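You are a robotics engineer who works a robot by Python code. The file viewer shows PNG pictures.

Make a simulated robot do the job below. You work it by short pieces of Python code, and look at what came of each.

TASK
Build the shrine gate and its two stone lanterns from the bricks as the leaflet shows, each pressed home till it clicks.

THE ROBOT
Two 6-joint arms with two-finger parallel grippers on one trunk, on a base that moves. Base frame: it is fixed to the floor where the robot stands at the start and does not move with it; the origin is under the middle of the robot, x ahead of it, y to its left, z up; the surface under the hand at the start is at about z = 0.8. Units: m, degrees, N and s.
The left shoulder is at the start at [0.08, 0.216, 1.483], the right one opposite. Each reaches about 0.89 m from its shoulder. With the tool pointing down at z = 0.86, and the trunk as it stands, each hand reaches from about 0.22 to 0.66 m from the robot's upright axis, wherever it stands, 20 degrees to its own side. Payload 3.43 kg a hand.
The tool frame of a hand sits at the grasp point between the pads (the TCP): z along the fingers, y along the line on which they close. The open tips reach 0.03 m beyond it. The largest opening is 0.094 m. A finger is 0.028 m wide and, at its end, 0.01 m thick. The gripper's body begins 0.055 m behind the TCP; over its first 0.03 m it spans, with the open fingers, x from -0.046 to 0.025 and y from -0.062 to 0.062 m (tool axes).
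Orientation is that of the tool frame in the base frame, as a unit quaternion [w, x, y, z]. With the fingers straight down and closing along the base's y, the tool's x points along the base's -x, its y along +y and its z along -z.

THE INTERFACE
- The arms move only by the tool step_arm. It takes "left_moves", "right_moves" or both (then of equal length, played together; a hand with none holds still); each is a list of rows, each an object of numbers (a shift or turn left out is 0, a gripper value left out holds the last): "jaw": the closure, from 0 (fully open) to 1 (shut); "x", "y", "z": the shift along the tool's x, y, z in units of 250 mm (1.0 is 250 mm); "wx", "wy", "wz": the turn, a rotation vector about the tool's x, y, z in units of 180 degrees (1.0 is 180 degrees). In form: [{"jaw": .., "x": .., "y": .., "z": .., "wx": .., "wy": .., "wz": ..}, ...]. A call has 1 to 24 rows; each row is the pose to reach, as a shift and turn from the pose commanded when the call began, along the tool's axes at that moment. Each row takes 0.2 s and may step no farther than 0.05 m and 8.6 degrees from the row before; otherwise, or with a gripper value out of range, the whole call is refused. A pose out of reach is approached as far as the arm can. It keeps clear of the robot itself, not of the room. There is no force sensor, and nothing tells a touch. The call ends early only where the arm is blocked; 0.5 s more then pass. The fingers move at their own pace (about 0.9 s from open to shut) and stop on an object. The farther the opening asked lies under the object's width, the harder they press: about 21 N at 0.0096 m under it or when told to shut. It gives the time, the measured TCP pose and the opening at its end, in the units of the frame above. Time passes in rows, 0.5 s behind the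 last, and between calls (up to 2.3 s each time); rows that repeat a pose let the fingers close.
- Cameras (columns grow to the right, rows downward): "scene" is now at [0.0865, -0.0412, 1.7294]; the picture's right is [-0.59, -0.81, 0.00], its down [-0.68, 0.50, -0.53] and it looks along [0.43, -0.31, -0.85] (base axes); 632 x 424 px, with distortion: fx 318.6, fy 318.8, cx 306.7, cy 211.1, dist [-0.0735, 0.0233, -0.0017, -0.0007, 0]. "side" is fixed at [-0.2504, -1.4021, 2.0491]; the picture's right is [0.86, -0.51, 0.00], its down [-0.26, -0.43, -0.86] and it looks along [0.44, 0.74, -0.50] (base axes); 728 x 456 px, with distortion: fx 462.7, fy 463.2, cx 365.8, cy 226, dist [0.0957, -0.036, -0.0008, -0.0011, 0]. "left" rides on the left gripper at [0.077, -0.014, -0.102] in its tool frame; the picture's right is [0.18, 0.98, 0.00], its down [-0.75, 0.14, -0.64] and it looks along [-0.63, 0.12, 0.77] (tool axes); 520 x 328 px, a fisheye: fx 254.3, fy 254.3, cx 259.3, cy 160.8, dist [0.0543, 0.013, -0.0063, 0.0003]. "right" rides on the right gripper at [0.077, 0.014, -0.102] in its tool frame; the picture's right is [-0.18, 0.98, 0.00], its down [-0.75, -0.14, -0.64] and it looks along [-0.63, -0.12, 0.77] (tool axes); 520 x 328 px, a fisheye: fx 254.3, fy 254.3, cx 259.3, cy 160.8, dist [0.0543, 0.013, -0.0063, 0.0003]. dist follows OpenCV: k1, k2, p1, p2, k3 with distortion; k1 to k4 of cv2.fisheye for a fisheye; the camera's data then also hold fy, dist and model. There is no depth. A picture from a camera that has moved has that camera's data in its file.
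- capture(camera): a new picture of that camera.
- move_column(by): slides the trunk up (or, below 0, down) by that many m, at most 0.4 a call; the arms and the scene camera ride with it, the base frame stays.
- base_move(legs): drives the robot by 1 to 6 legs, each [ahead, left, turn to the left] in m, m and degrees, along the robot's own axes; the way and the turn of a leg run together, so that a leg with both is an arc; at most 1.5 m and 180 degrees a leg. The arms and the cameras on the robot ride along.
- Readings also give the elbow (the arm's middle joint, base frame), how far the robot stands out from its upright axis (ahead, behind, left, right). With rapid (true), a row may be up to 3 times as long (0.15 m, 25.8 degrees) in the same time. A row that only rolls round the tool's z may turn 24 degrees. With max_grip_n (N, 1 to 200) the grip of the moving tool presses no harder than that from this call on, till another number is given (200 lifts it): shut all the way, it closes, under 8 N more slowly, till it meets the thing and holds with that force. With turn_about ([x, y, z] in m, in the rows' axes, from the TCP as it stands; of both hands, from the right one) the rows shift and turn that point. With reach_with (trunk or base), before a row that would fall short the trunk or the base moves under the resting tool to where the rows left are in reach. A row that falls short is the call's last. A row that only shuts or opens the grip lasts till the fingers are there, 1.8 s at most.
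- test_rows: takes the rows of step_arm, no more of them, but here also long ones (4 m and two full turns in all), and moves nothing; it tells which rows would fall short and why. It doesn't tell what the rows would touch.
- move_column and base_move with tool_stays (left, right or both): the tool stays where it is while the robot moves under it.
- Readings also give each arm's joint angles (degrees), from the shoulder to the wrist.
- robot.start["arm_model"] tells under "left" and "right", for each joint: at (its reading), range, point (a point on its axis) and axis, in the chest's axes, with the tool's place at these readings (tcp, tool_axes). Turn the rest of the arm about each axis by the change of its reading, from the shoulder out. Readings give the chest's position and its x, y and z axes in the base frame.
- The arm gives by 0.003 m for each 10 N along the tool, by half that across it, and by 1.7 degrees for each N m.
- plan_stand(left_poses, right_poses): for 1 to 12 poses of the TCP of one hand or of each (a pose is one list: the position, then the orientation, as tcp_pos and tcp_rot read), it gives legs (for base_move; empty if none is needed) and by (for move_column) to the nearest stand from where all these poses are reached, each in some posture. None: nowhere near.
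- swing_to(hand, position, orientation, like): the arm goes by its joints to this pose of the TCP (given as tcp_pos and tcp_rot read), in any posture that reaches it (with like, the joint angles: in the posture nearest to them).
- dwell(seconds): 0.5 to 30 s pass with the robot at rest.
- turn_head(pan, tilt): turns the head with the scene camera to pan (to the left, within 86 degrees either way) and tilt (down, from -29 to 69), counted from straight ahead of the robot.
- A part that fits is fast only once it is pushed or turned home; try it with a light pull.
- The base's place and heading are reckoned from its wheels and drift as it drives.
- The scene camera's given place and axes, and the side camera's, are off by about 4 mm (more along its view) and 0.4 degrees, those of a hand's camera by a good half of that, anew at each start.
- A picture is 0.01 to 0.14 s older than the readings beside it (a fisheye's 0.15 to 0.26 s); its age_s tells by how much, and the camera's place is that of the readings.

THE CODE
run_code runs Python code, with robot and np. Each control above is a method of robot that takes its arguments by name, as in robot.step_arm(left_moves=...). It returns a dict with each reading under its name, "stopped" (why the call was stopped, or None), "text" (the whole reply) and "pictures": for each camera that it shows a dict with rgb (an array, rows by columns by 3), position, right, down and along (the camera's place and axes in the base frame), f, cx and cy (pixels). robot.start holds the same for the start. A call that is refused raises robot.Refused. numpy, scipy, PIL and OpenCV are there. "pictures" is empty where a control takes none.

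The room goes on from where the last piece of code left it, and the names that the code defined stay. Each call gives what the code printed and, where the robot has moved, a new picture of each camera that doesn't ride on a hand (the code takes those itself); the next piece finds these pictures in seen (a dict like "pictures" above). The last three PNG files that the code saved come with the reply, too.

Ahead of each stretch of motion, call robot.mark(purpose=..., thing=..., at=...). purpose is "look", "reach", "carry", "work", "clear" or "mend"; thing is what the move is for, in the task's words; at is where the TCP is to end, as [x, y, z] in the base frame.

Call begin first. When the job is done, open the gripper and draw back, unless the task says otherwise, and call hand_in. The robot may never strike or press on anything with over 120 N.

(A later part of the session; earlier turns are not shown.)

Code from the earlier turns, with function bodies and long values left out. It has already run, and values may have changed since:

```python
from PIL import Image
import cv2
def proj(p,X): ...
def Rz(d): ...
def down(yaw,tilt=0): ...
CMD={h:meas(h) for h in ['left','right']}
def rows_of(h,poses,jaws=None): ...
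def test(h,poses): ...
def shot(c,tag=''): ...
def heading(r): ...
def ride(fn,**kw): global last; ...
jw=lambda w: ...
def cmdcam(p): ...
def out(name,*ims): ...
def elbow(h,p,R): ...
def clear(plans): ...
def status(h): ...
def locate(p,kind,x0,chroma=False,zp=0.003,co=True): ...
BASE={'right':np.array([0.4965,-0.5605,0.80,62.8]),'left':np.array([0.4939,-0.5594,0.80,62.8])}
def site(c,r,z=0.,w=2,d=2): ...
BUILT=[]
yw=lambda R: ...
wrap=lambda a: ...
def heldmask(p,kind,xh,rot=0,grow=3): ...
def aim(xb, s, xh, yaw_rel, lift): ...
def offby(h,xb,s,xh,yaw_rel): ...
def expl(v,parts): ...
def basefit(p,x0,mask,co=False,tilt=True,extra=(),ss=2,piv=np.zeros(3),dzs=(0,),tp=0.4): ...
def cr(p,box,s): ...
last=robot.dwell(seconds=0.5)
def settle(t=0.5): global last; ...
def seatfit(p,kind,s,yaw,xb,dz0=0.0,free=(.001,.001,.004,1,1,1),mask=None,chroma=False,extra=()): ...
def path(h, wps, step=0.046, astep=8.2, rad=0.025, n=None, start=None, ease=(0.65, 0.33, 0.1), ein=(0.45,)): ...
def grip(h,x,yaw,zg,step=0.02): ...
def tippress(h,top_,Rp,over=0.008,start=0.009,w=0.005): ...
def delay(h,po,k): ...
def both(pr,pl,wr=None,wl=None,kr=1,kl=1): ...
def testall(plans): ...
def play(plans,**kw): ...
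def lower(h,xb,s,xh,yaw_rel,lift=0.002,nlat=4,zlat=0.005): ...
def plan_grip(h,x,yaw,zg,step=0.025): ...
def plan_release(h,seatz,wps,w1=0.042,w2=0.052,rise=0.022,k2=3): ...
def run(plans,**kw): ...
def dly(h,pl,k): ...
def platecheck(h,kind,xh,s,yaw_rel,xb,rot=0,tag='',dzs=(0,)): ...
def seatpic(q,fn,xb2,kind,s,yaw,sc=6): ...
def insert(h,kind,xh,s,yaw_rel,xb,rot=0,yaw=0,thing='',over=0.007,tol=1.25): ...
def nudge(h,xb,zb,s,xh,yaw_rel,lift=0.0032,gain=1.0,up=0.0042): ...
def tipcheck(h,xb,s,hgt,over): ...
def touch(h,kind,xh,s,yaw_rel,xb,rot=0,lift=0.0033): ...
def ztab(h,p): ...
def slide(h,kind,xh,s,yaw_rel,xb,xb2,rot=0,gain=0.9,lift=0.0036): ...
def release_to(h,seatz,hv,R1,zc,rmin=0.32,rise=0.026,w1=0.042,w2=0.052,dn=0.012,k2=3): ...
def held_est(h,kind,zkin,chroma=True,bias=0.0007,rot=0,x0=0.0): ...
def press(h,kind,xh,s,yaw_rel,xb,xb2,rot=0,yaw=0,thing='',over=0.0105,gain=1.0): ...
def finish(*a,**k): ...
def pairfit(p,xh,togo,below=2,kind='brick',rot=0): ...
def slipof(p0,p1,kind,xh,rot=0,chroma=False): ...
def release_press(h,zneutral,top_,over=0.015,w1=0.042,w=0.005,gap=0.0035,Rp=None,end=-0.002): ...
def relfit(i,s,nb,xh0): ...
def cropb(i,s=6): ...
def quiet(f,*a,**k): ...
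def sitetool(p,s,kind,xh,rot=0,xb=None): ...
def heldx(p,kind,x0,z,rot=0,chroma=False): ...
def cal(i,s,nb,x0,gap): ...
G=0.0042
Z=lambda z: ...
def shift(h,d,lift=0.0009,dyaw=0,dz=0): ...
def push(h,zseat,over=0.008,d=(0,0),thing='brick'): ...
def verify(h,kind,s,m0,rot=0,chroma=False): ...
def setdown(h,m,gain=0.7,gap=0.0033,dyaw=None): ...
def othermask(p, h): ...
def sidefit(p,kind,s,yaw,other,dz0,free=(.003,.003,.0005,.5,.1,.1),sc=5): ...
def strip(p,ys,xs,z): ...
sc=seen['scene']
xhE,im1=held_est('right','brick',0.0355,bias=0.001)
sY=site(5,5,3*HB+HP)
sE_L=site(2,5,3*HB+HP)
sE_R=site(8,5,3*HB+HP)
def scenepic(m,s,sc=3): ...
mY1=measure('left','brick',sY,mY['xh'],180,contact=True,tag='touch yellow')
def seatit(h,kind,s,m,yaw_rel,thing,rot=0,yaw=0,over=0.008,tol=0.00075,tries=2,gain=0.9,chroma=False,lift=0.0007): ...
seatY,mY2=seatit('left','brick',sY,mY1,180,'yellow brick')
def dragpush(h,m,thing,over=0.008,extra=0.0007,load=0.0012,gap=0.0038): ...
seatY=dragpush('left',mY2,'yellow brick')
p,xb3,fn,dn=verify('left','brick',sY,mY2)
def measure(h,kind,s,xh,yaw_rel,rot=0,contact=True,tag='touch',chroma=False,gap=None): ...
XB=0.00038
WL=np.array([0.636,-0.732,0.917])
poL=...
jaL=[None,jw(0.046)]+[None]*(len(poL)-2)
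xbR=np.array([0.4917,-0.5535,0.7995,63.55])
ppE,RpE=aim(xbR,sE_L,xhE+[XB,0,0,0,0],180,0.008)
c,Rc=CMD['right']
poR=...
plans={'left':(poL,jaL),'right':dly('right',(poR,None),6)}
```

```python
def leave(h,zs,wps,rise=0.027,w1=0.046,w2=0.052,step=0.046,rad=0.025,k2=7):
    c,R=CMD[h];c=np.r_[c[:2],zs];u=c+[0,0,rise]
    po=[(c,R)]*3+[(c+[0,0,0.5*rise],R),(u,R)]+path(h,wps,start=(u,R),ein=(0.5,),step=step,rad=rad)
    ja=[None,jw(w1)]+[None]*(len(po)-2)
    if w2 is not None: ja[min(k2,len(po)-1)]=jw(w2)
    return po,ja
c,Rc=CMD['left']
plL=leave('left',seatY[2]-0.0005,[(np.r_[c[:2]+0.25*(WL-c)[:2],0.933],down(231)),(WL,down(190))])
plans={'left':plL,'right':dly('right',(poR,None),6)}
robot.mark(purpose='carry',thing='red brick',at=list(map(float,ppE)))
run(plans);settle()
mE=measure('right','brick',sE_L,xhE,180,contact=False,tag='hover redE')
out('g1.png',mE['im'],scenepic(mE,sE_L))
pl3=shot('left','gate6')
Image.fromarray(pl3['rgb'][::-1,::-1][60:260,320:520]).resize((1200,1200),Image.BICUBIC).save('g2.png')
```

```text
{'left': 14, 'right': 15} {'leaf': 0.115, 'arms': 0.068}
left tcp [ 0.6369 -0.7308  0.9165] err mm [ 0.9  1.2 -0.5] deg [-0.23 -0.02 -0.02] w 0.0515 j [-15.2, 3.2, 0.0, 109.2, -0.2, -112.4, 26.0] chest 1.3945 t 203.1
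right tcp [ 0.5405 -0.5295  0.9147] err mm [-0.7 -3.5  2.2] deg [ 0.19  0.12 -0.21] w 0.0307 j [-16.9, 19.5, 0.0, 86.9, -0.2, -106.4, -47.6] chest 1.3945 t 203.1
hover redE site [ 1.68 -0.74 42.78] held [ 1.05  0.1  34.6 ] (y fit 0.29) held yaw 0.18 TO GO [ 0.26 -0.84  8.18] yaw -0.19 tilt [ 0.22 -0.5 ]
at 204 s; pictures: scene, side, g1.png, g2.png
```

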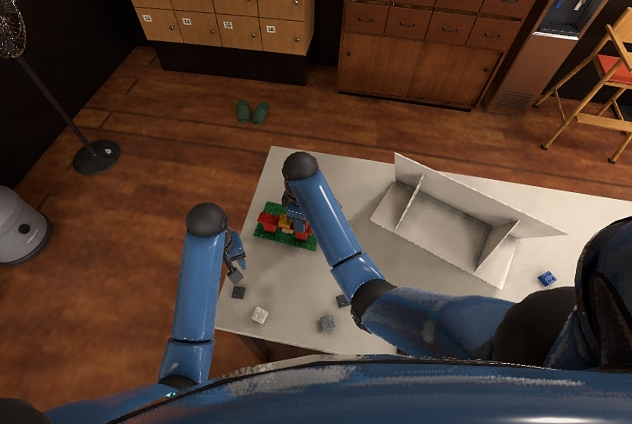

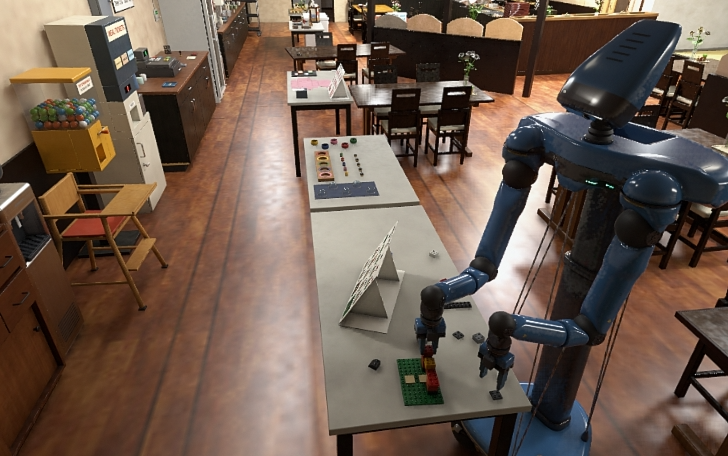

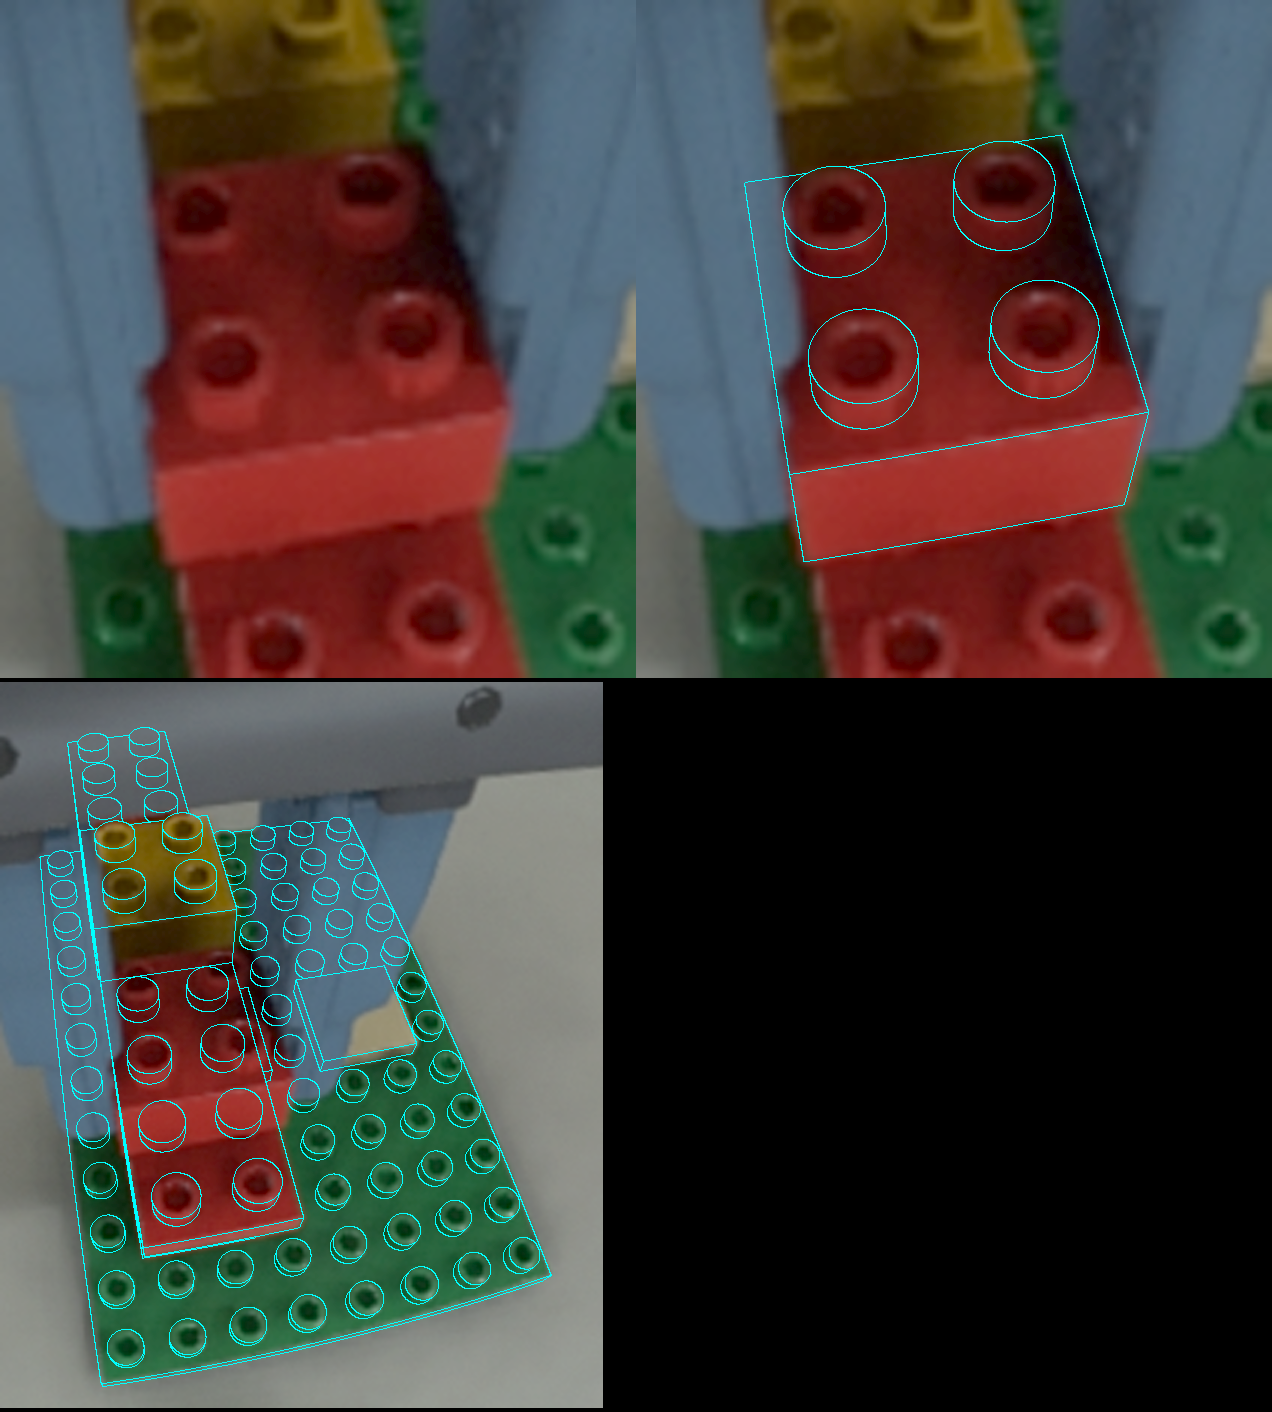

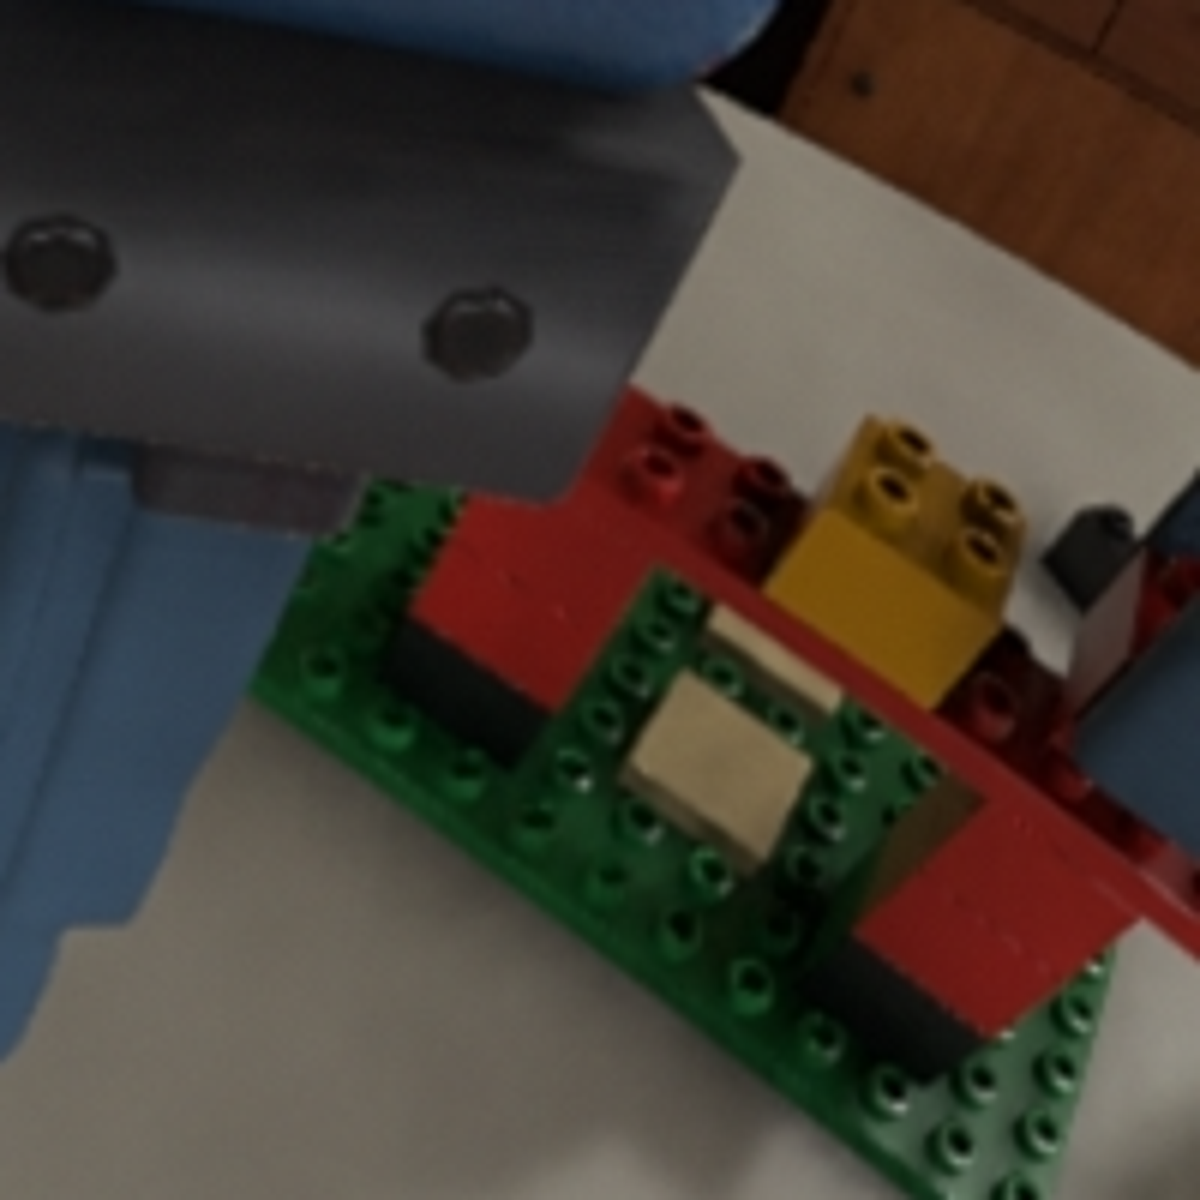

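```python
m=dict(mE);m['tg']=mE['tg']+[0,-0.0005,0]
setdown('right',m,gain=0.9,gap=0.0037,dyaw=0)
mE1=measure('right','brick',sE_L,mE['xh'],180,contact=True,tag='touch redE')
if np.linalg.norm(mE1['tg'][:2])<0.002:
    seatE=dragpush('right',mE1,'red brick')
    p,xb3,fn,dn=verify('right','brick',sE_L,mE1)
    out('g1.png',seatpic(cmdcam(p),fn,xb3,'brick',sE_L,0))
    pl3=shot('left','gate7')
    Image.fromarray(pl3['rgb'][::-1,::-1][120:240,400:520]).resize((960,960),Image.BICUBIC).save('g2.png')
```

```text
right tcp [ 0.5418 -0.5278  0.911 ] err mm [ 1.6 -2.5  3. ] deg [ 0.19  0.12 -0.21] w 0.0307 j [-16.8, 19.4, 0.0, 86.2, -0.2, -105.5, -47.7] chest 1.3945 t 205.1
touch redE site [ 0.2  -0.47 37.2 ] held [ 1.63  0.1  33.  ] (y fit 0.33) held yaw 0.15 TO GO [-1.81 -0.57  4.2 ] yaw -0.13 tilt [ 0.22 -0.72]
right tcp [ 0.5391 -0.5293  0.9046] err mm [ 0.2 -2.6  8.4] deg [ 0.17  0.38 -0.21] w 0.0307 j [-16.8, 19.6, 0.0, 84.8, -0.1, -104.2, -47.7] chest 1.3959 t 207.4
hand down by picture 5.3, by reading 6.4; slip -0.3 (depth fit -2.2) mm; sideways [1.8  1.01]
at 207 s; pictures: scene, side, g1.png, g2.png
```

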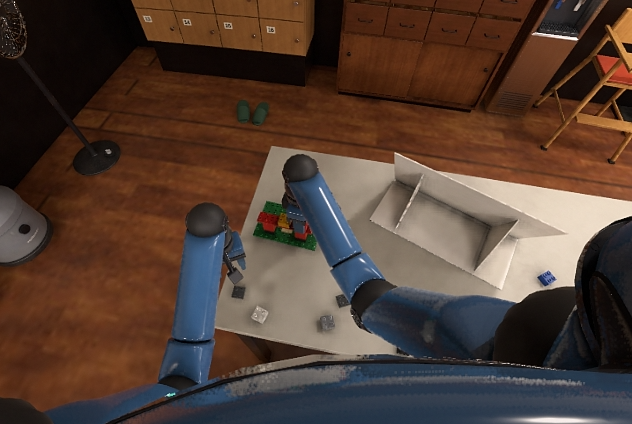

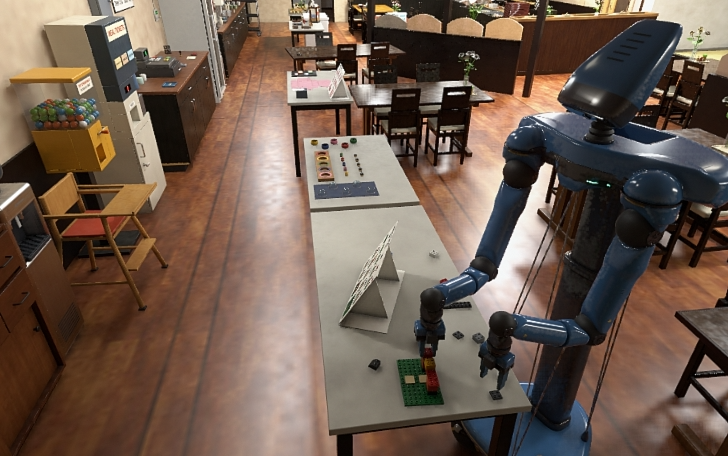

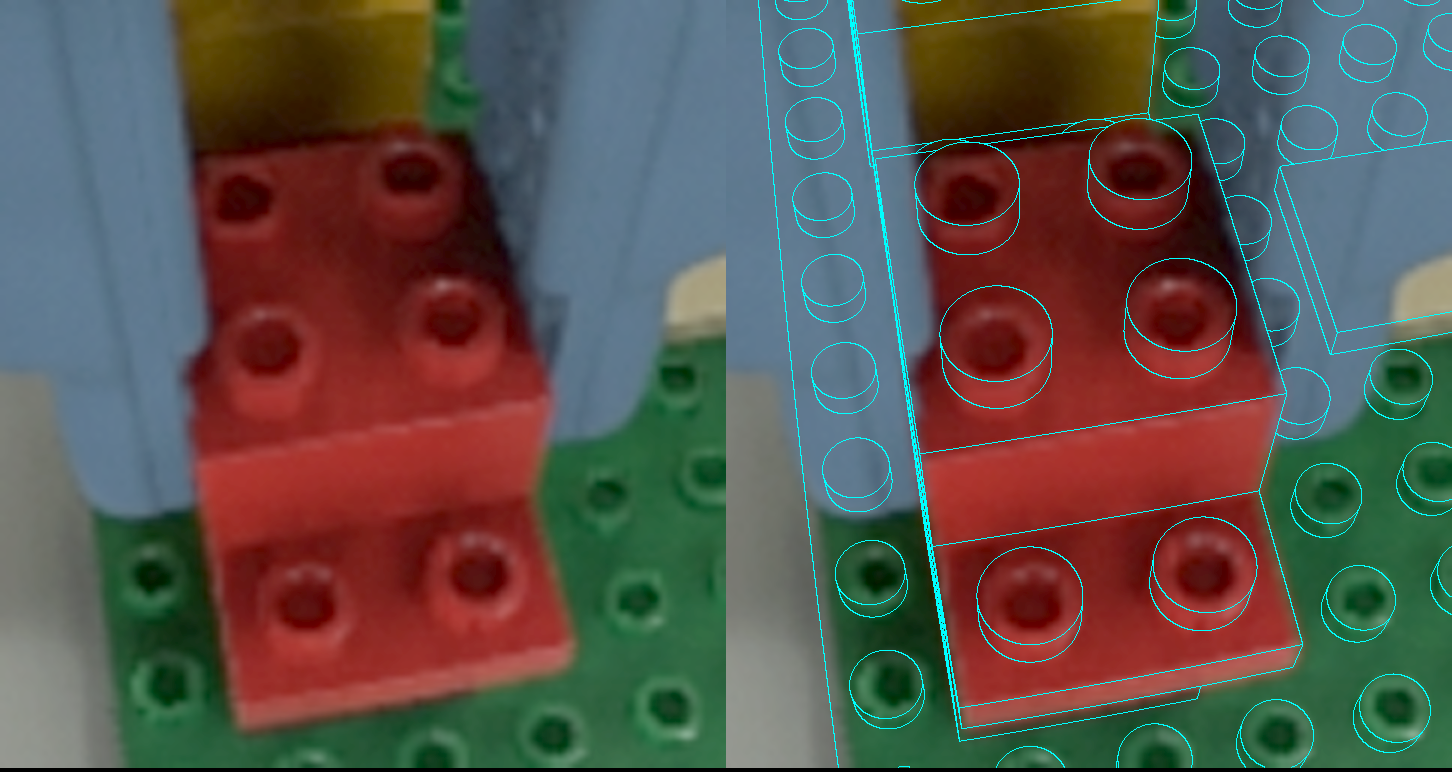

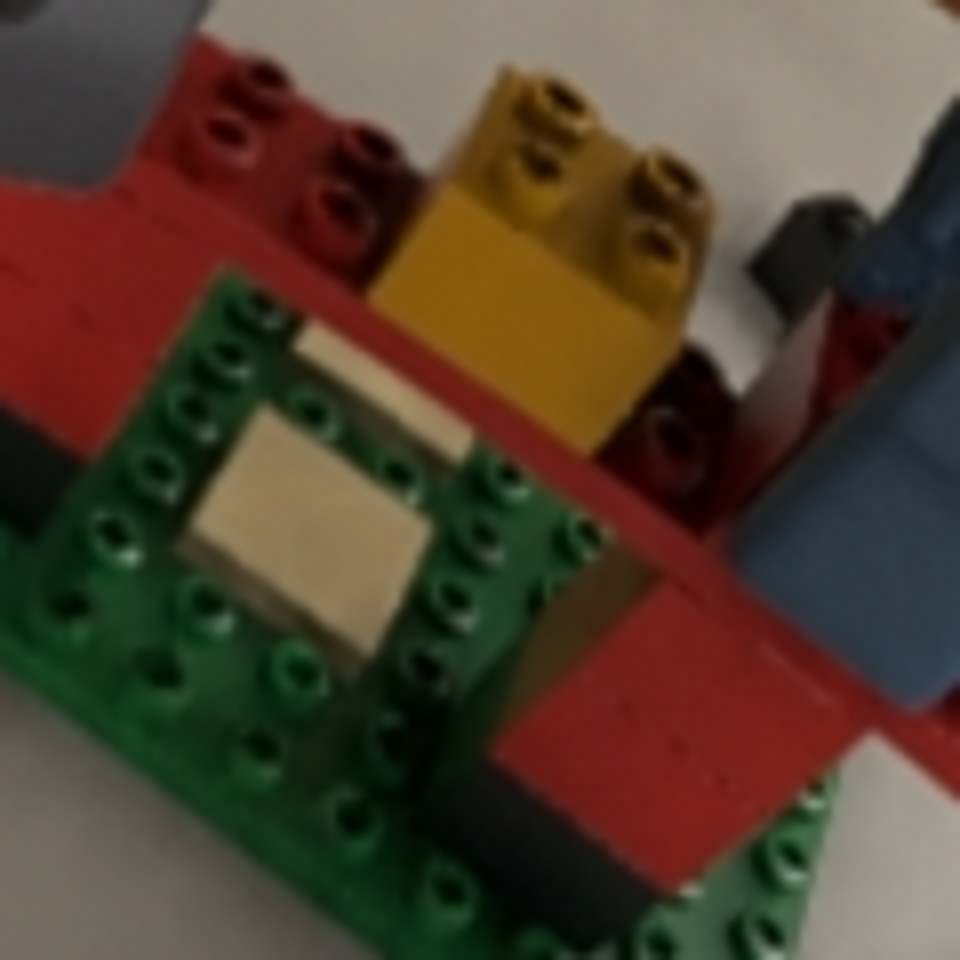

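```python
BUILT.append(('brick',sE_L,0))
print(last['robot x, y, heading'],last['chest position'],heading(last),last['stands out'])
def tr(p,yaw,f,l,th,dz):
    # where a target would lie for the robot as it stands now, if it had moved by (f,l,th) and its trunk by dz
    bx,by,_=last['robot x, y, heading'];hd=heading(last);b=np.array([bx,by,0]);b2=b+Rz(hd)@[f,l,0]
    return b+Rz(-th)@(np.array(p,float)-b2)-[0,0,dz],yaw-th
def can(h,p,yaw,f,l,th,dz):
    q,y=tr(p,yaw,f,l,th,dz);c,Rc=CMD[h];sh=elbow(h,c,Rc)[0]
    az=np.degrees(np.arctan2(*(q-sh)[1::-1]));az0=np.degrees(np.arctan2(*(c-sh)[1::-1]));daz=wrap(az-az0)
    rel0=wrap(yw(Rc)-az0);rel=wrap(y-az);r=np.hypot(*(q-sh)[:2]);po=[]
    for t in np.linspace(0.1,1,10): po.append((np.r_[sh[:2]+0.42*np.array([np.cos(np.radians(az0+daz*t)),np.sin(np.radians(az0+daz*t))]),0.87],down(az0+daz*t+rel0+(rel-rel0)*t)))
    p0=po[-1][0]
    for t in np.linspace(0.2,1,5): po.append((p0+(q-p0)*t,down(y)))
    t=robot.test_rows(**{h+'_moves':rows_of(h,po)})['text']
    import re
    if 'every row is in reach' in t: return 'ok'
    m=re.search(r'\(row \d+: ([^;]*); short by ([\d.]+)',t);return (m.group(1)[:22]+' '+m.group(2)) if m else t[:60]
b_=np.array([0.494,-0.558,0]);W=lambda s:b_+Rz(63.3)@s
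T_={'redB':((0.908,-0.184),176,(0.835,0.89)),'kbeam':((0.839,-0.311),155,(0.831,0.87)),'slope1':((0.834,-0.236),207.5,(0.835,0.89)),'slope2':((0.40,-0.425),300.4,(0.835,)),
 'grayA':((0.798,-0.51),260,(0.837,0.88)),'darkA':((0.75,-0.457),273,(0.831,0.87)),'white2':((0.746,-0.677),324,(0.835,0.88)),'white1':((1.003,0.028),200,(0.835,)),
 'lant10':(W(site(10,0))[:2],333,(0.835,)),'lant0':(W(site(0,0))[:2],333,(0.835,)),'topL':(W(site(2,5))[:2],243,(0.955,))}
for cand in[(0.0,0.15,0,0.0),(0.02,0.18,0,0.0)]:
    print(cand)
    for k,(xy,y,zs) in T_.items(): print('  ',k,[can('right',np.r_[xy,z],y,*cand) for z in zs])
```

```text
[1.0712, -0.6188, 179.1] [1.072, -0.6196, 1.3959] 178.95712339788207 [0.587, 0.39, 0.345, 0.361]
(0.0, 0.15, 0, 0.0)
   redB ['ok', 'ok']
   kbeam ['ok', 'ok']
   slope1 ['ok', 'ok']
   slope2 ['the arm is stretched 0.011']
   grayA ['ok', 'ok']
   darkA ['ok', 'ok']
   white2 ['ok', 'ok']
   white1 ['ok']
   lant10 ['ok']
   lant0 ['ok']
   topL ['joint 5 at its end (1  0.004']
(0.02, 0.18, 0, 0.0)
   redB ['ok', 'ok']
   kbeam ['ok', 'ok']
   slope1 ['ok', 'ok']
   slope2 ['ok']
   grayA ['the arm would meet the 0.008', 'the arm would meet the 0.006']
   darkA ['ok', 'ok']
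   white2 ['ok', 'ok']
   white1 ['the arm is stretched 0.016']
   lant10 ['ok']
   lant0 ['ok']
   topL ['joint 5 at its end (1  0.011']
at 207 s; pictures: scene, side
```

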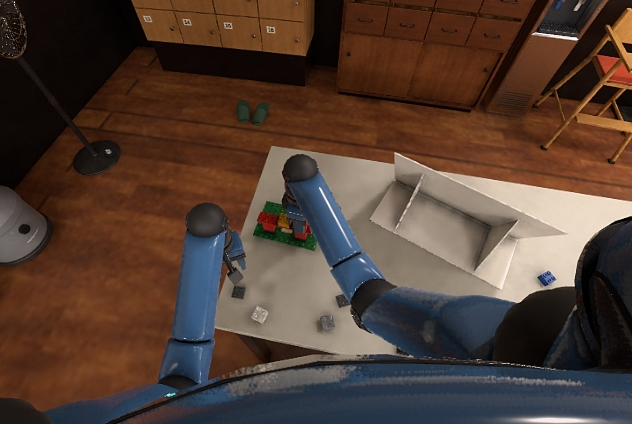

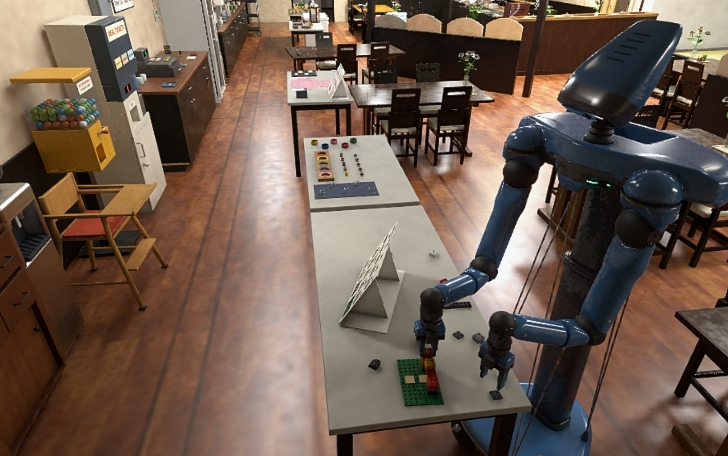

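```python
T2={'kbeam':((0.839,-0.311),155,0.831),'kbeamup':((0.839,-0.311),155,0.865),'slope2':((0.40,-0.425),300.4,0.835),'grayA':((0.798,-0.51),260,0.837),'white1':((1.003,0.028),200,0.835),'topL':(W(site(2,5))[:2],243,0.943)}
for cand in[(0.0,0.135,0,0),(0.01,0.14,0,0),(0.015,0.15,0,0),(0.015,0.16,0,0),(0.025,0.15,0,0),(0.01,0.15,0,-0.015),(0.03,0.15,-5,0),(0.0,0.14,4,0),(0.0,0.15,0,-0.03)]:
    print(cand,{k:can('right',np.r_[xy,z],y,*cand)[-14:] for k,(xy,y,z) in T2.items()})
```

```text
(0.0, 0.135, 0, 0) {'kbeam': 'meet the 0.008', 'kbeamup': 'meet the 0.005', 'slope2': 'tretched 0.008', 'grayA': 'ok', 'white1': 'ok', 'topL': 'ok'}
(0.01, 0.14, 0, 0) {'kbeam': ' meet the 0.01', 'kbeamup': 'meet the 0.007', 'slope2': 'ok', 'grayA': 'ok', 'white1': 'ok', 'topL': 'ok'}
(0.015, 0.15, 0, 0) {'kbeam': 'meet the 0.005', 'kbeamup': 'ok', 'slope2': 'ok', 'grayA': 'ok', 'white1': 'ok', 'topL': 'ok'}
(0.015, 0.16, 0, 0) {'kbeam': 'ok', 'kbeamup': 'ok', 'slope2': 'ok', 'grayA': 'ok', 'white1': 'ok', 'topL': 'ok'}
(0.025, 0.15, 0, 0) {'kbeam': ' meet the 0.01', 'kbeamup': 'meet the 0.007', 'slope2': 'ok', 'grayA': 'ok', 'white1': 'ok', 'topL': 'ok'}
(0.01, 0.15, 0, -0.015) {'kbeam': 'ok', 'kbeamup': 'ok', 'slope2': 'ok', 'grayA': 'ok', 'white1': 'ok', 'topL': ' end (1  0.011'}
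(0.03, 0.15, -5, 0) {'kbeam': 'meet the 0.005', 'kbeamup': 'ok', 'slope2': 'ok', 'grayA': 'ok', 'white1': 'ok', 'topL': 'ok'}
(0.0, 0.14, 4, 0) {'kbeam': 'meet the 0.009', 'kbeamup': 'meet the 0.005', 'slope2': 'ok', 'grayA': 'ok', 'white1': 'ok', 'topL': 'ok'}
(0.0, 0.15, 0, -0.03) {'kbeam': 'ok', 'kbeamup': 'ok', 'slope2': 'ok', 'grayA': 'ok', 'white1': 'ok', 'topL': ' end (1  0.024'}
at 207 s; pictures: scene, side
```

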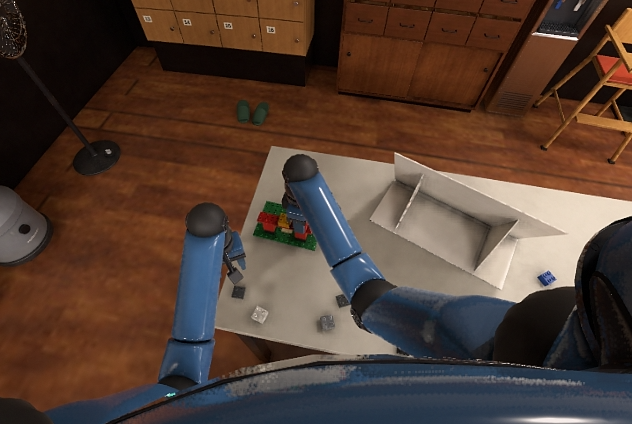

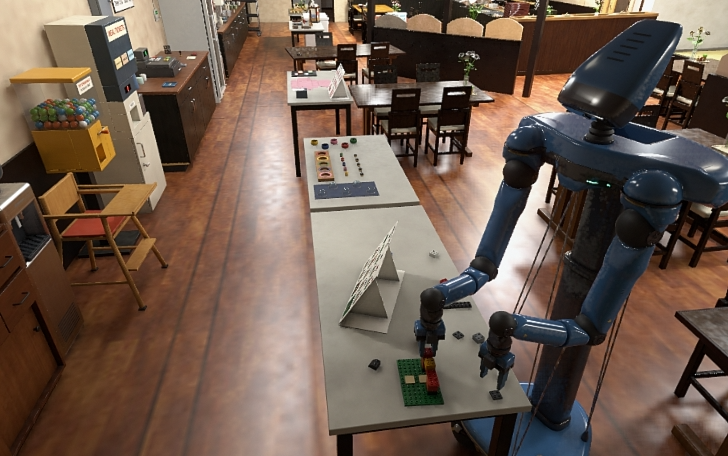

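```python
c,Rc=CMD['right'];mid=np.array([0.73,-0.235,0.893])
pl=leave('right',seatE[2],[(np.r_[c[:2]+0.3*(mid-c)[:2],0.921],down(233)),(mid,down(205))],rise=0.022)
print(np.round([p_[0] for p_ in pl[0]],3).tolist())
robot.mark(purpose='reach',thing='red brick',at=[0.906,-0.18,0.865])
run({'right':pl})
pl3=shot('left','gate8')
Image.fromarray(pl3['rgb'][::-1,::-1][120:240,400:520]).resize((960,960),Image.BICUBIC).save('g2.png')
x,im=sidefit(pl3,'brick',sE_L,0,None,0.001,free=(.0003,.0002,.004,.3,.1,.1)) if BUILT.pop() else None
BUILT.append(('brick',sE_L,0))
```

```text
[[0.539, -0.527, 0.904], [0.539, -0.527, 0.904], [0.539, -0.527, 0.904], [0.539, -0.527, 0.915], [0.539, -0.527, 0.926], [0.55, -0.51, 0.925], [0.572, -0.475, 0.923], [0.595, -0.441, 0.921], [0.617, -0.407, 0.917], [0.639, -0.373, 0.912], [0.662, -0.34, 0.907], [0.684, -0.306, 0.903], [0.706, -0.272, 0.898], [0.72, -0.25, 0.895], [0.728, -0.238, 0.893], [0.73, -0.235, 0.893]]
{'right': 16} {'leaf': 0.083, 'arms': 0.068}
right tcp [ 0.7322 -0.237   0.8951] err mm [ 2.2 -2.   2.1] deg [0.17 0.27 0.07] w 0.0519 j [30.8, -6.4, 0.0, 115.5, 0.1, -108.7, -56.8] chest 1.3947 t 211.4
side view: plate [ 0.4915 -0.5579  0.8015 62.3845  0.2958 -0.2121] part off its seat (plate axes) mm [ 0.13  0.03 -0.36] deg [-0.2   0.05 -0.04] sd [0.09 0.14 0.11] [0.557]
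at 211 s; pictures: scene, side, g2.png
```

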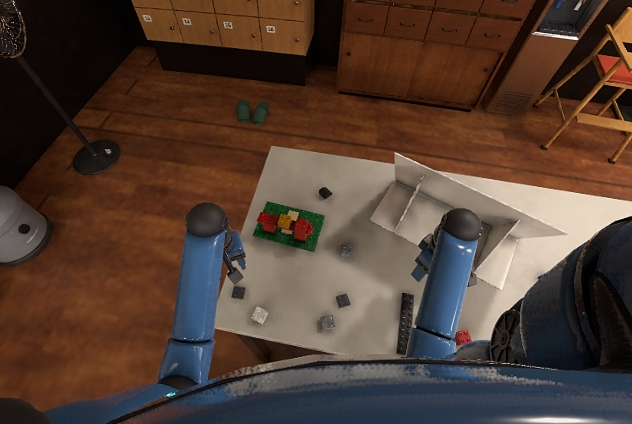

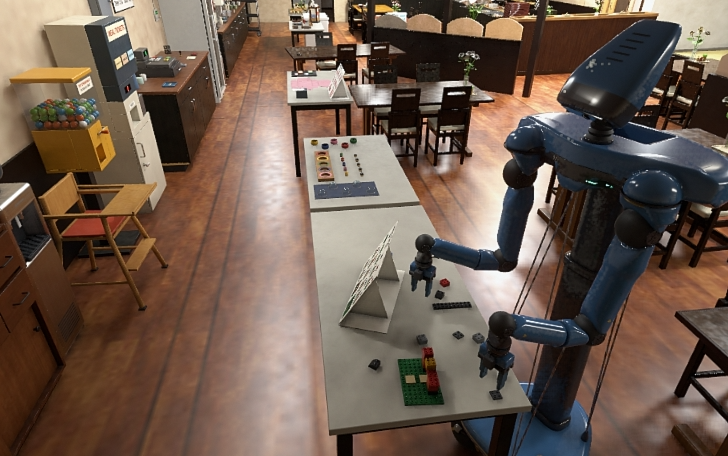

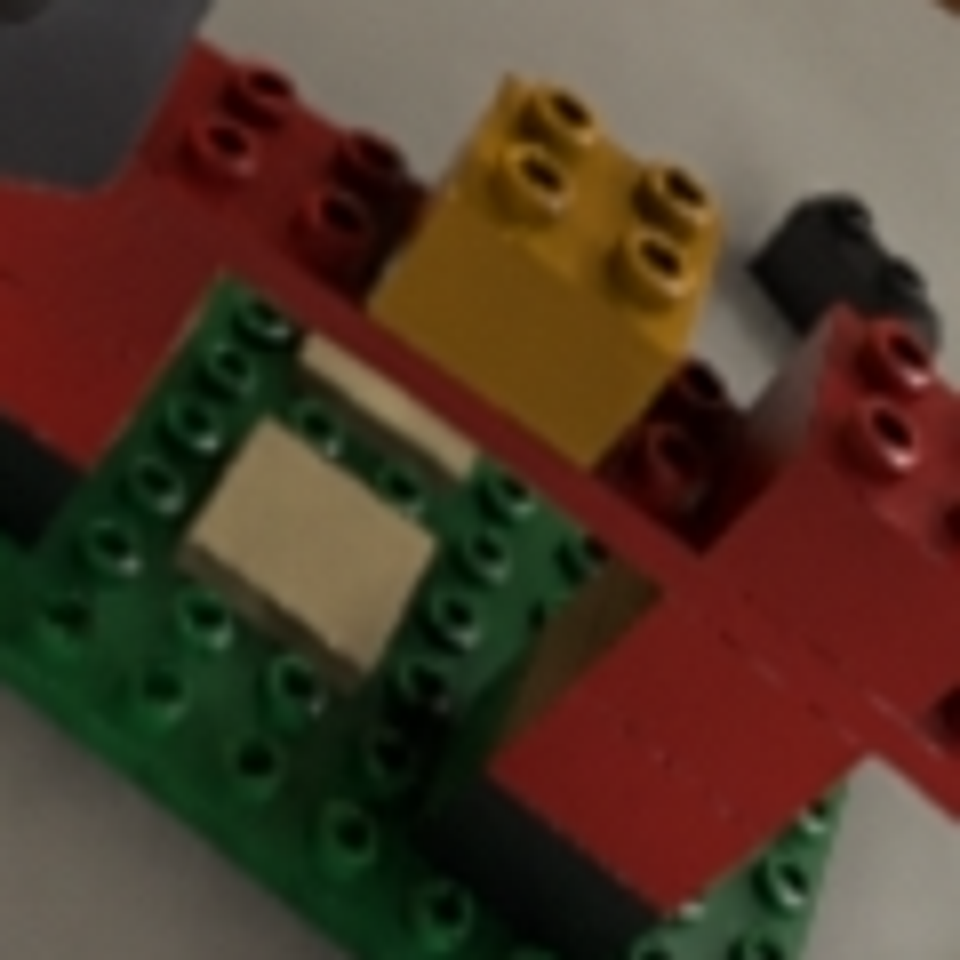

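```python
keep=CMD['right']
robot.mark(purpose='reach',thing='red brick',at=[0.906,-0.18,0.865])
ride(robot.base_move,legs=[[0.011,0.163,0]],tool_stays='right')
CMD['right']=keep;status('right');print(last['text'][:400])
```

```text
stopped None robot [1.058, -0.7714, 178.6] chest [ 1.0562 -0.7734  1.3945] 178.88 out [0.481, 0.382, 0.33, 0.591]
left tcp [ 0.6214 -0.8866  0.9173] err mm [-1.1  0.3  0.5] deg [-0.23 -0.02  0.06] w 0.0515 j [-15.2, 3.2, 0.0, 109.2, -0.2, -112.4, 26.1] chest 1.3945 t 215.2
right tcp [ 0.7305 -0.2308  0.8926] err mm [ 13.4 159.3  -0.2] deg [0.17 0.27 0.14] w 0.0519 j [51.6, 9.2, 0.0, 97.4, 0.1, -106.4, -77.7] chest 1.3945 t 215.2
right tcp [ 0.7305 -0.2308  0.8926] err mm [ 0.5  4.2 -0.4] deg [0.17 0.27 0.07] w 0.0519 j [51.6, 9.2, 0.0, 97.4, 0.1, -106.4, -77.7] chest 1.3945 t 215.2
clock: 215.2
left_tcp_pos: [0.6214, -0.8866, 0.9173]
left_tcp_rot: [0.002, 0.996, 0.087, 0.0]
left_grip_width: 0.0515
left_joint angles: [-15.2, 3.2, 0.0, 109.2, -0.2, -112.4, 26.1]
left_elbow: [0.916, -0.9734, 1.0346]
right_tcp_pos: [0.7305, -0.2308, 0.8926]
right_tcp_rot: [-0.002, 0.976, 0.217, -0.002]
right_grip_width: 0.0519
right_joint angles: [51.6, 9.2, 0.0, 97.4, 0.1, -106.4, -77.7]
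right_
at 215 s; pictures: scene, side
```

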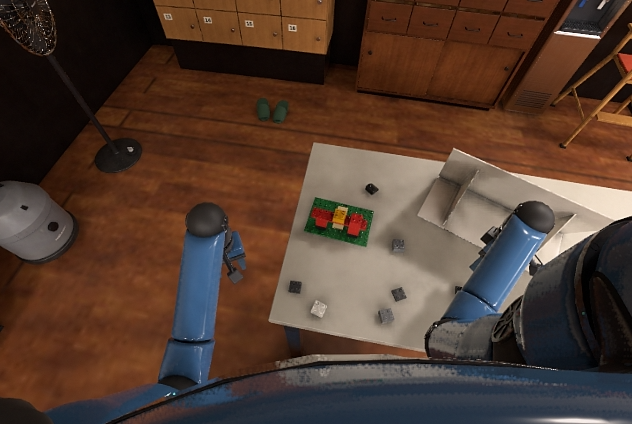

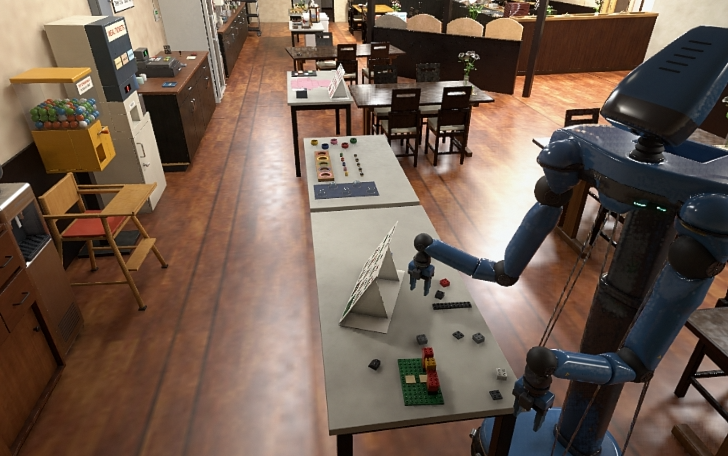

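```python
CMD['right']=(np.array([0.7305,-0.2312,0.8922]),keep[1])
def topview(p,x0,x1,y0,y1,z=0.81,r=0.001):
    X,Y=np.meshgrid(np.arange(x0,x1,r),np.arange(y0,y1,r));uv=proj(p,np.c_[X.ravel(),Y.ravel(),np.full(X.size,z)])
    return cv2.remap(p['rgb'],uv[:,0].reshape(X.shape).astype(np.float32),uv[:,1].reshape(X.shape).astype(np.float32),cv2.INTER_CUBIC)
sc2=seen['scene']
for nm,(x,y),z in[('slope2',(0.40,-0.425),0.812),('grayA',(0.798,-0.51),0.815),('darkA',(0.75,-0.457),0.807),('white2',(0.746,-0.677),0.815),('grayB',(0.611,-0.412),0.815),('darkB',(0.674,-0.73),0.807)]:
    a=topview(sc,x-.035,x+.035,y-.035,y+.035,z).astype(np.float32);b=topview(sc2,x-.055,x+.055,y-.055,y+.055,z).astype(np.float32)
    r=cv2.matchTemplate(b,a,cv2.TM_CCOEFF_NORMED);i,j=np.unravel_index(r.argmax(),r.shape);print(nm,j-20,i-20,round(float(r.max()),2))
for k,(xy,y,z) in T2.items(): print(k,can('right',np.r_[xy,z],y,0,0,0,0))
```

```text
slope2 0 -4 0.97
grayA 0 -4 0.91
darkA 4 -17 0.41
white2 -1 -3 0.81
grayB -4 16 0.32
darkB 0 -3 0.96
kbeam ok
kbeamup ok
slope2 the arm is stretched 0.005
grayA ok
white1 ok
topL ok
at 215 s; pictures: scene, side
```

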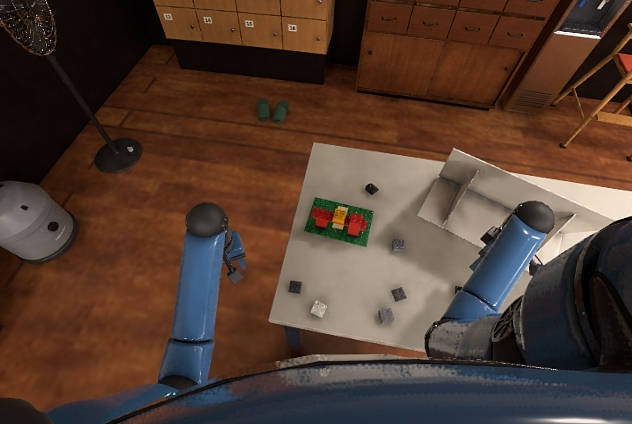

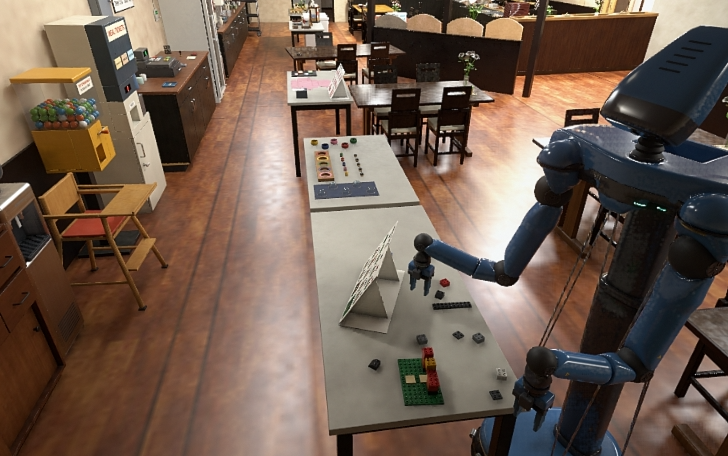

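```python
DR=np.array([0,-0.0035]);BASE['right']=np.array([0.4921,-0.5600,0.8000,63.45]);BASE['left']=BASE['left']+np.r_[DR,0,0]
ZT=0.8000
hv=np.array([0.9075,-0.1885,ZT+0.066]);c,Rc=CMD['right']
po=path('right',[(np.r_[c[:2]+0.85*(hv-c)[:2],0.879],down(179)),(hv,down(176))])
robot.mark(purpose='reach',thing='red brick',at=list(map(float,hv)))
run({'right':(po,None)});settle()
pB=shot('right','hover redB')
xB,im=locate(pB,'brick',[0.9075,-0.1885,-3.9],chroma=True)
xs1,im2=locate(pB,'slope',[0.834,-0.2395,207.5])
out('g1.png',im,im2);Image.fromarray(pB['rgb'][::-1,::-1]).resize((1300,820),Image.LANCZOS).save('g2.png')
```

```text
{'right': 7} {'leaf': 0.091, 'arms': 0.33}
right tcp [ 0.9087 -0.1868  0.8641] err mm [ 1.2  1.7 -1.9] deg [ 0.02  0.46 -0.24] w 0.0519 j [78.1, 3.3, 0.0, 99.6, 0.4, -102.8, -75.0] chest 1.3945 t 217.1
located [ 0.9068 -0.1856  0.8008 -3.6735] fit [0.816] coarse [ 0.9066 -0.1855  0.8005 -3.5604]
Traceback (most recent call last):
  File "code31", line 19, in locate
    x,sd_,ex,xc=fit2(q,ff(kind),x0,[2e-4,2e-4,2e-4,0.6 if kind!='beam' else 0.15],m,ss=4 if kind!='beam' else 3,prior=[.01,.01,zp,10],co=co)
                ~~~~^^^^^^^^^^^^^^^^^^^^^^^^^^^^^^^^^^^^^^^^^^^^^^^^^^^^^^^^^^^^^^^^^^^^^^^^^^^^^^^^^^^^^^^^^^^^^^^^^^^^^^^^^^^^^^^^^^^^^^^^
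  File "code14", line 15, in fit2
    x,_,e0=fit([coarse(p,fn(x,0),mask)],fn,x,np.array(steps)*2,iters=10,prior=prior)
           ~~~^^^^^^^^^^^^^^^^^^^^^^^^^^^^^^^^^^^^^^^^^^^^^^^^^^^^^^^^^^^^^^^^^^^^^^
  File "code12", line 77, in fit
    Bm,use=v.basis(fn(x,vi));w=np.ones(len(Bm))
           ~~~~~~~^^^^^^^^^^
  File "code14", line 8, in _basis
    return np.stack([s.hpf(cv2.GaussianBlur(C[k],(0,0),s.sig)) for k in use],1),use
           ~~~~~~~~^^^^^^^^^^^^^^^^^^^^^^^^^^^^^^^^^^^^^^^^^^^^^^^^^^^^^^^^^^^^
ValueError: need at least one array to stack
at 218 s; pictures: scene, side
```

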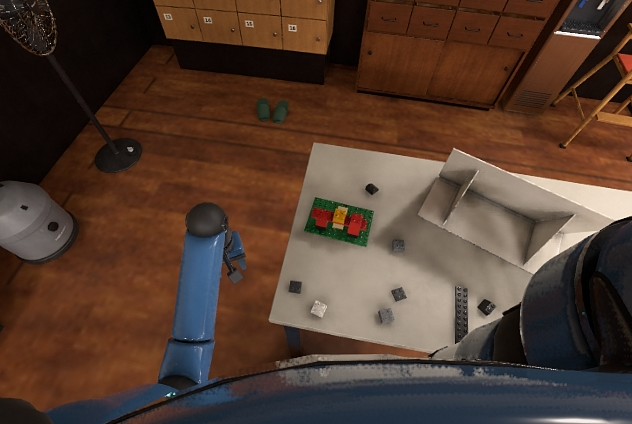

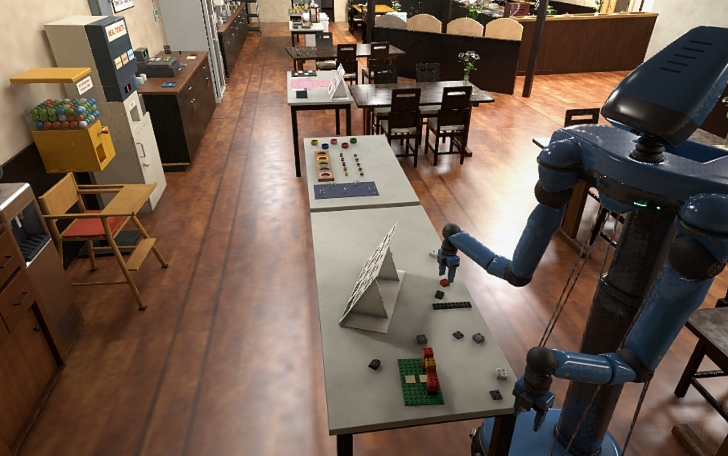

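```python
out('g1.png',im)
zB=0.8007+0.0355
robot.mark(purpose='reach',thing='red brick',at=[float(xB[0]),float(xB[1]),zB])
play({'right':plan_grip('right',xB,xB[3]+180,zB)})
xhE,im1=held_est('right','brick',0.0355,bias=0.001)
xb0=BASE['right']+[0,0,0.0005,0]
ppE,RpE=aim(xb0,sE_R,xhE+[XB,0,0,0,0],180,0.008);print(ppE)
c,Rc=CMD['right'];n_=Rz(63.45)@[0,-1,0]
wps=[(c+[0,0,0.035],Rc),(np.array([0.80,-0.27,0.895]),down(196)),(np.array([0.67,-0.46,0.91]),down(222)),(ppE+n_*0.075+[0,0.01,0.007],down(240)),(ppE+[0,0,0.007],RpE),(ppE,RpE)]
po=path('right',wps,rad=0.03);print(np.round([p_[0] for p_ in po],3).tolist())
print(clear({'right':po}),test('right',po))
```

```text
right tcp [ 0.9069 -0.1839  0.8363] err mm [0.1 1.7 0.1] deg [0.01 0.34 0.  ] w 0.0305 j [77.9, 3.7, 0.0, 93.9, 0.4, -97.5, -75.3] chest 1.3949 t 219.9
held mm [ 0.1529 -0.1744 36.244 ] deg [-0.2381 -0.4436] fit [0.563]
right z kin/read/fit 35.5 36.0 36.2 -> [ 0.5438 -0.1    35.5331]
[ 0.4989 -0.6181  0.9144]
[[0.906, -0.186, 0.856], [0.881, -0.206, 0.877], [0.847, -0.233, 0.884], [0.814, -0.259, 0.892], [0.785, -0.292, 0.897], [0.761, -0.327, 0.9], [0.736, -0.363, 0.902], [0.712, -0.399, 0.905], [0.687, -0.435, 0.908], [0.664, -0.471, 0.911], [0.642, -0.508, 0.913], [0.621, -0.546, 0.915], [0.599, -0.584, 0.918], [0.578, -0.621, 0.92], [0.542, -0.633, 0.921], [0.515, -0.624, 0.921], [0.502, -0.619, 0.917], [0.499, -0.618, 0.914]]
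{'leaf': 0.151, 'arms': 0.109} every row is in reach
at 220 s; pictures: scene, side, g1.png
```

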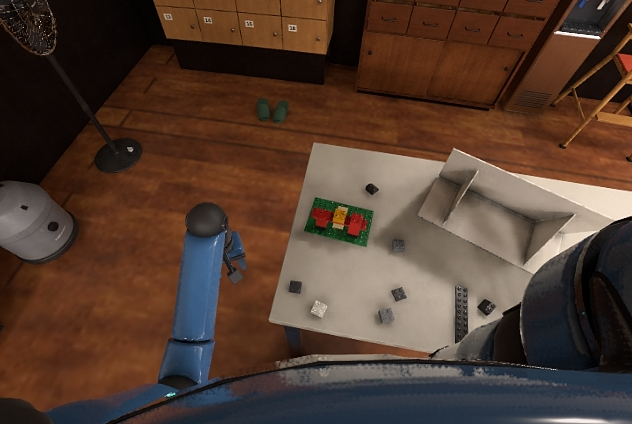

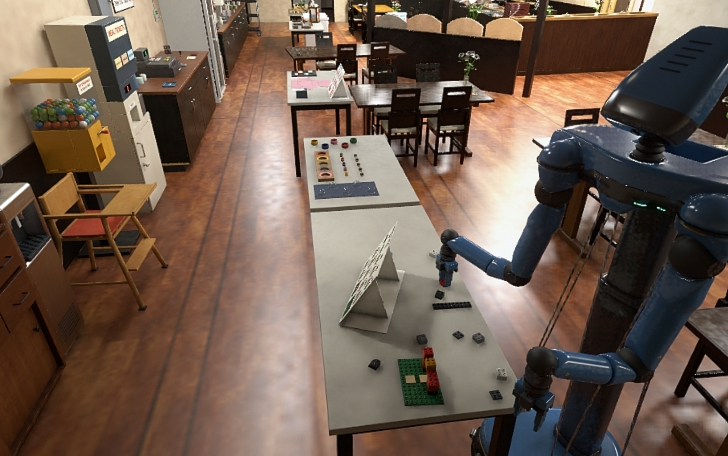

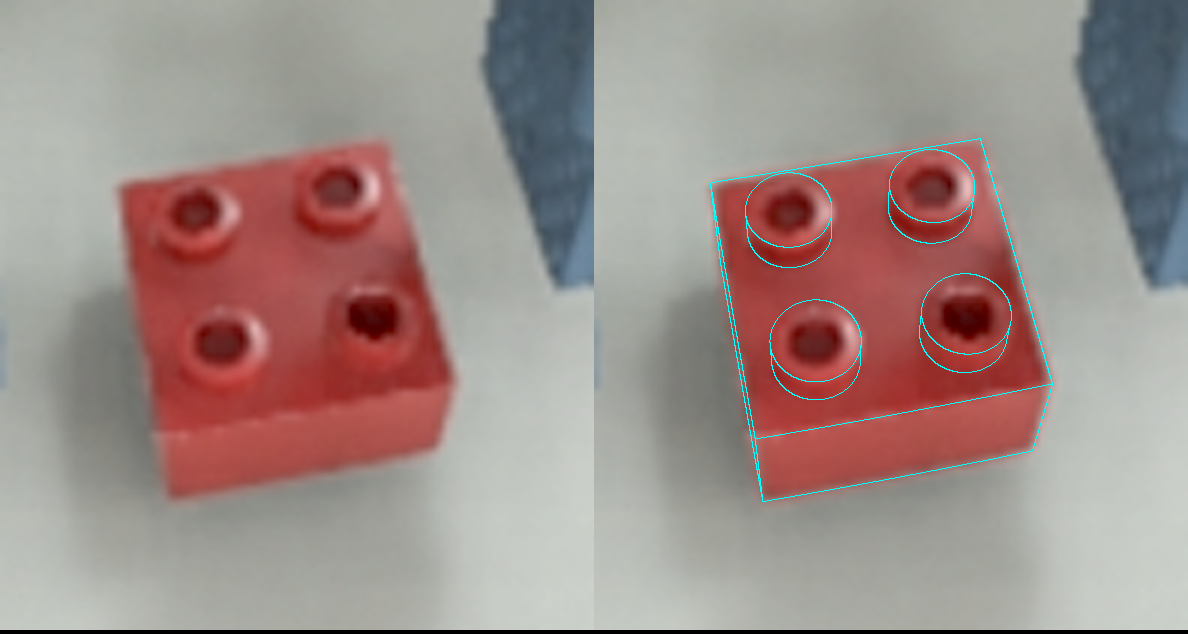

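```python
wps=[(c+[0,0,0.035],Rc),(np.array([0.80,-0.27,0.895]),down(196)),(np.array([0.67,-0.46,0.912]),down(222)),(ppE+n_*0.075+[0,0.006,0.013],down(240)),(ppE+[0,0,0.012],RpE),(ppE,RpE)]
po=path('right',wps,rad=0.03)
robot.mark(purpose='carry',thing='red brick',at=list(map(float,ppE)))
run({'right':(po,None)});settle()
mE=measure('right','brick',sE_R,xhE,180,contact=False,tag='hover redB')
out('g1.png',mE['im'],scenepic(mE,sE_R))
```

```text
{'right': 18} {'leaf': 0.151, 'arms': 0.109}
right tcp [ 0.5011 -0.619   0.9163] err mm [ 2.2 -0.9  1.9] deg [0.43 0.4  0.05] w 0.0305 j [-8.6, 21.5, 0.0, 84.2, -0.3, -105.3, -56.1] chest 1.3949 t 224.0
hover redB site [ 1.73 -3.15 45.79] held [ 0.41  0.08 35.53] (y fit 0.21) held yaw -0.08 TO GO [ 0.94 -3.23 10.25] yaw -0.97 tilt [ 0.04 -0.35]
at 224 s; pictures: scene, side, g1.png
```

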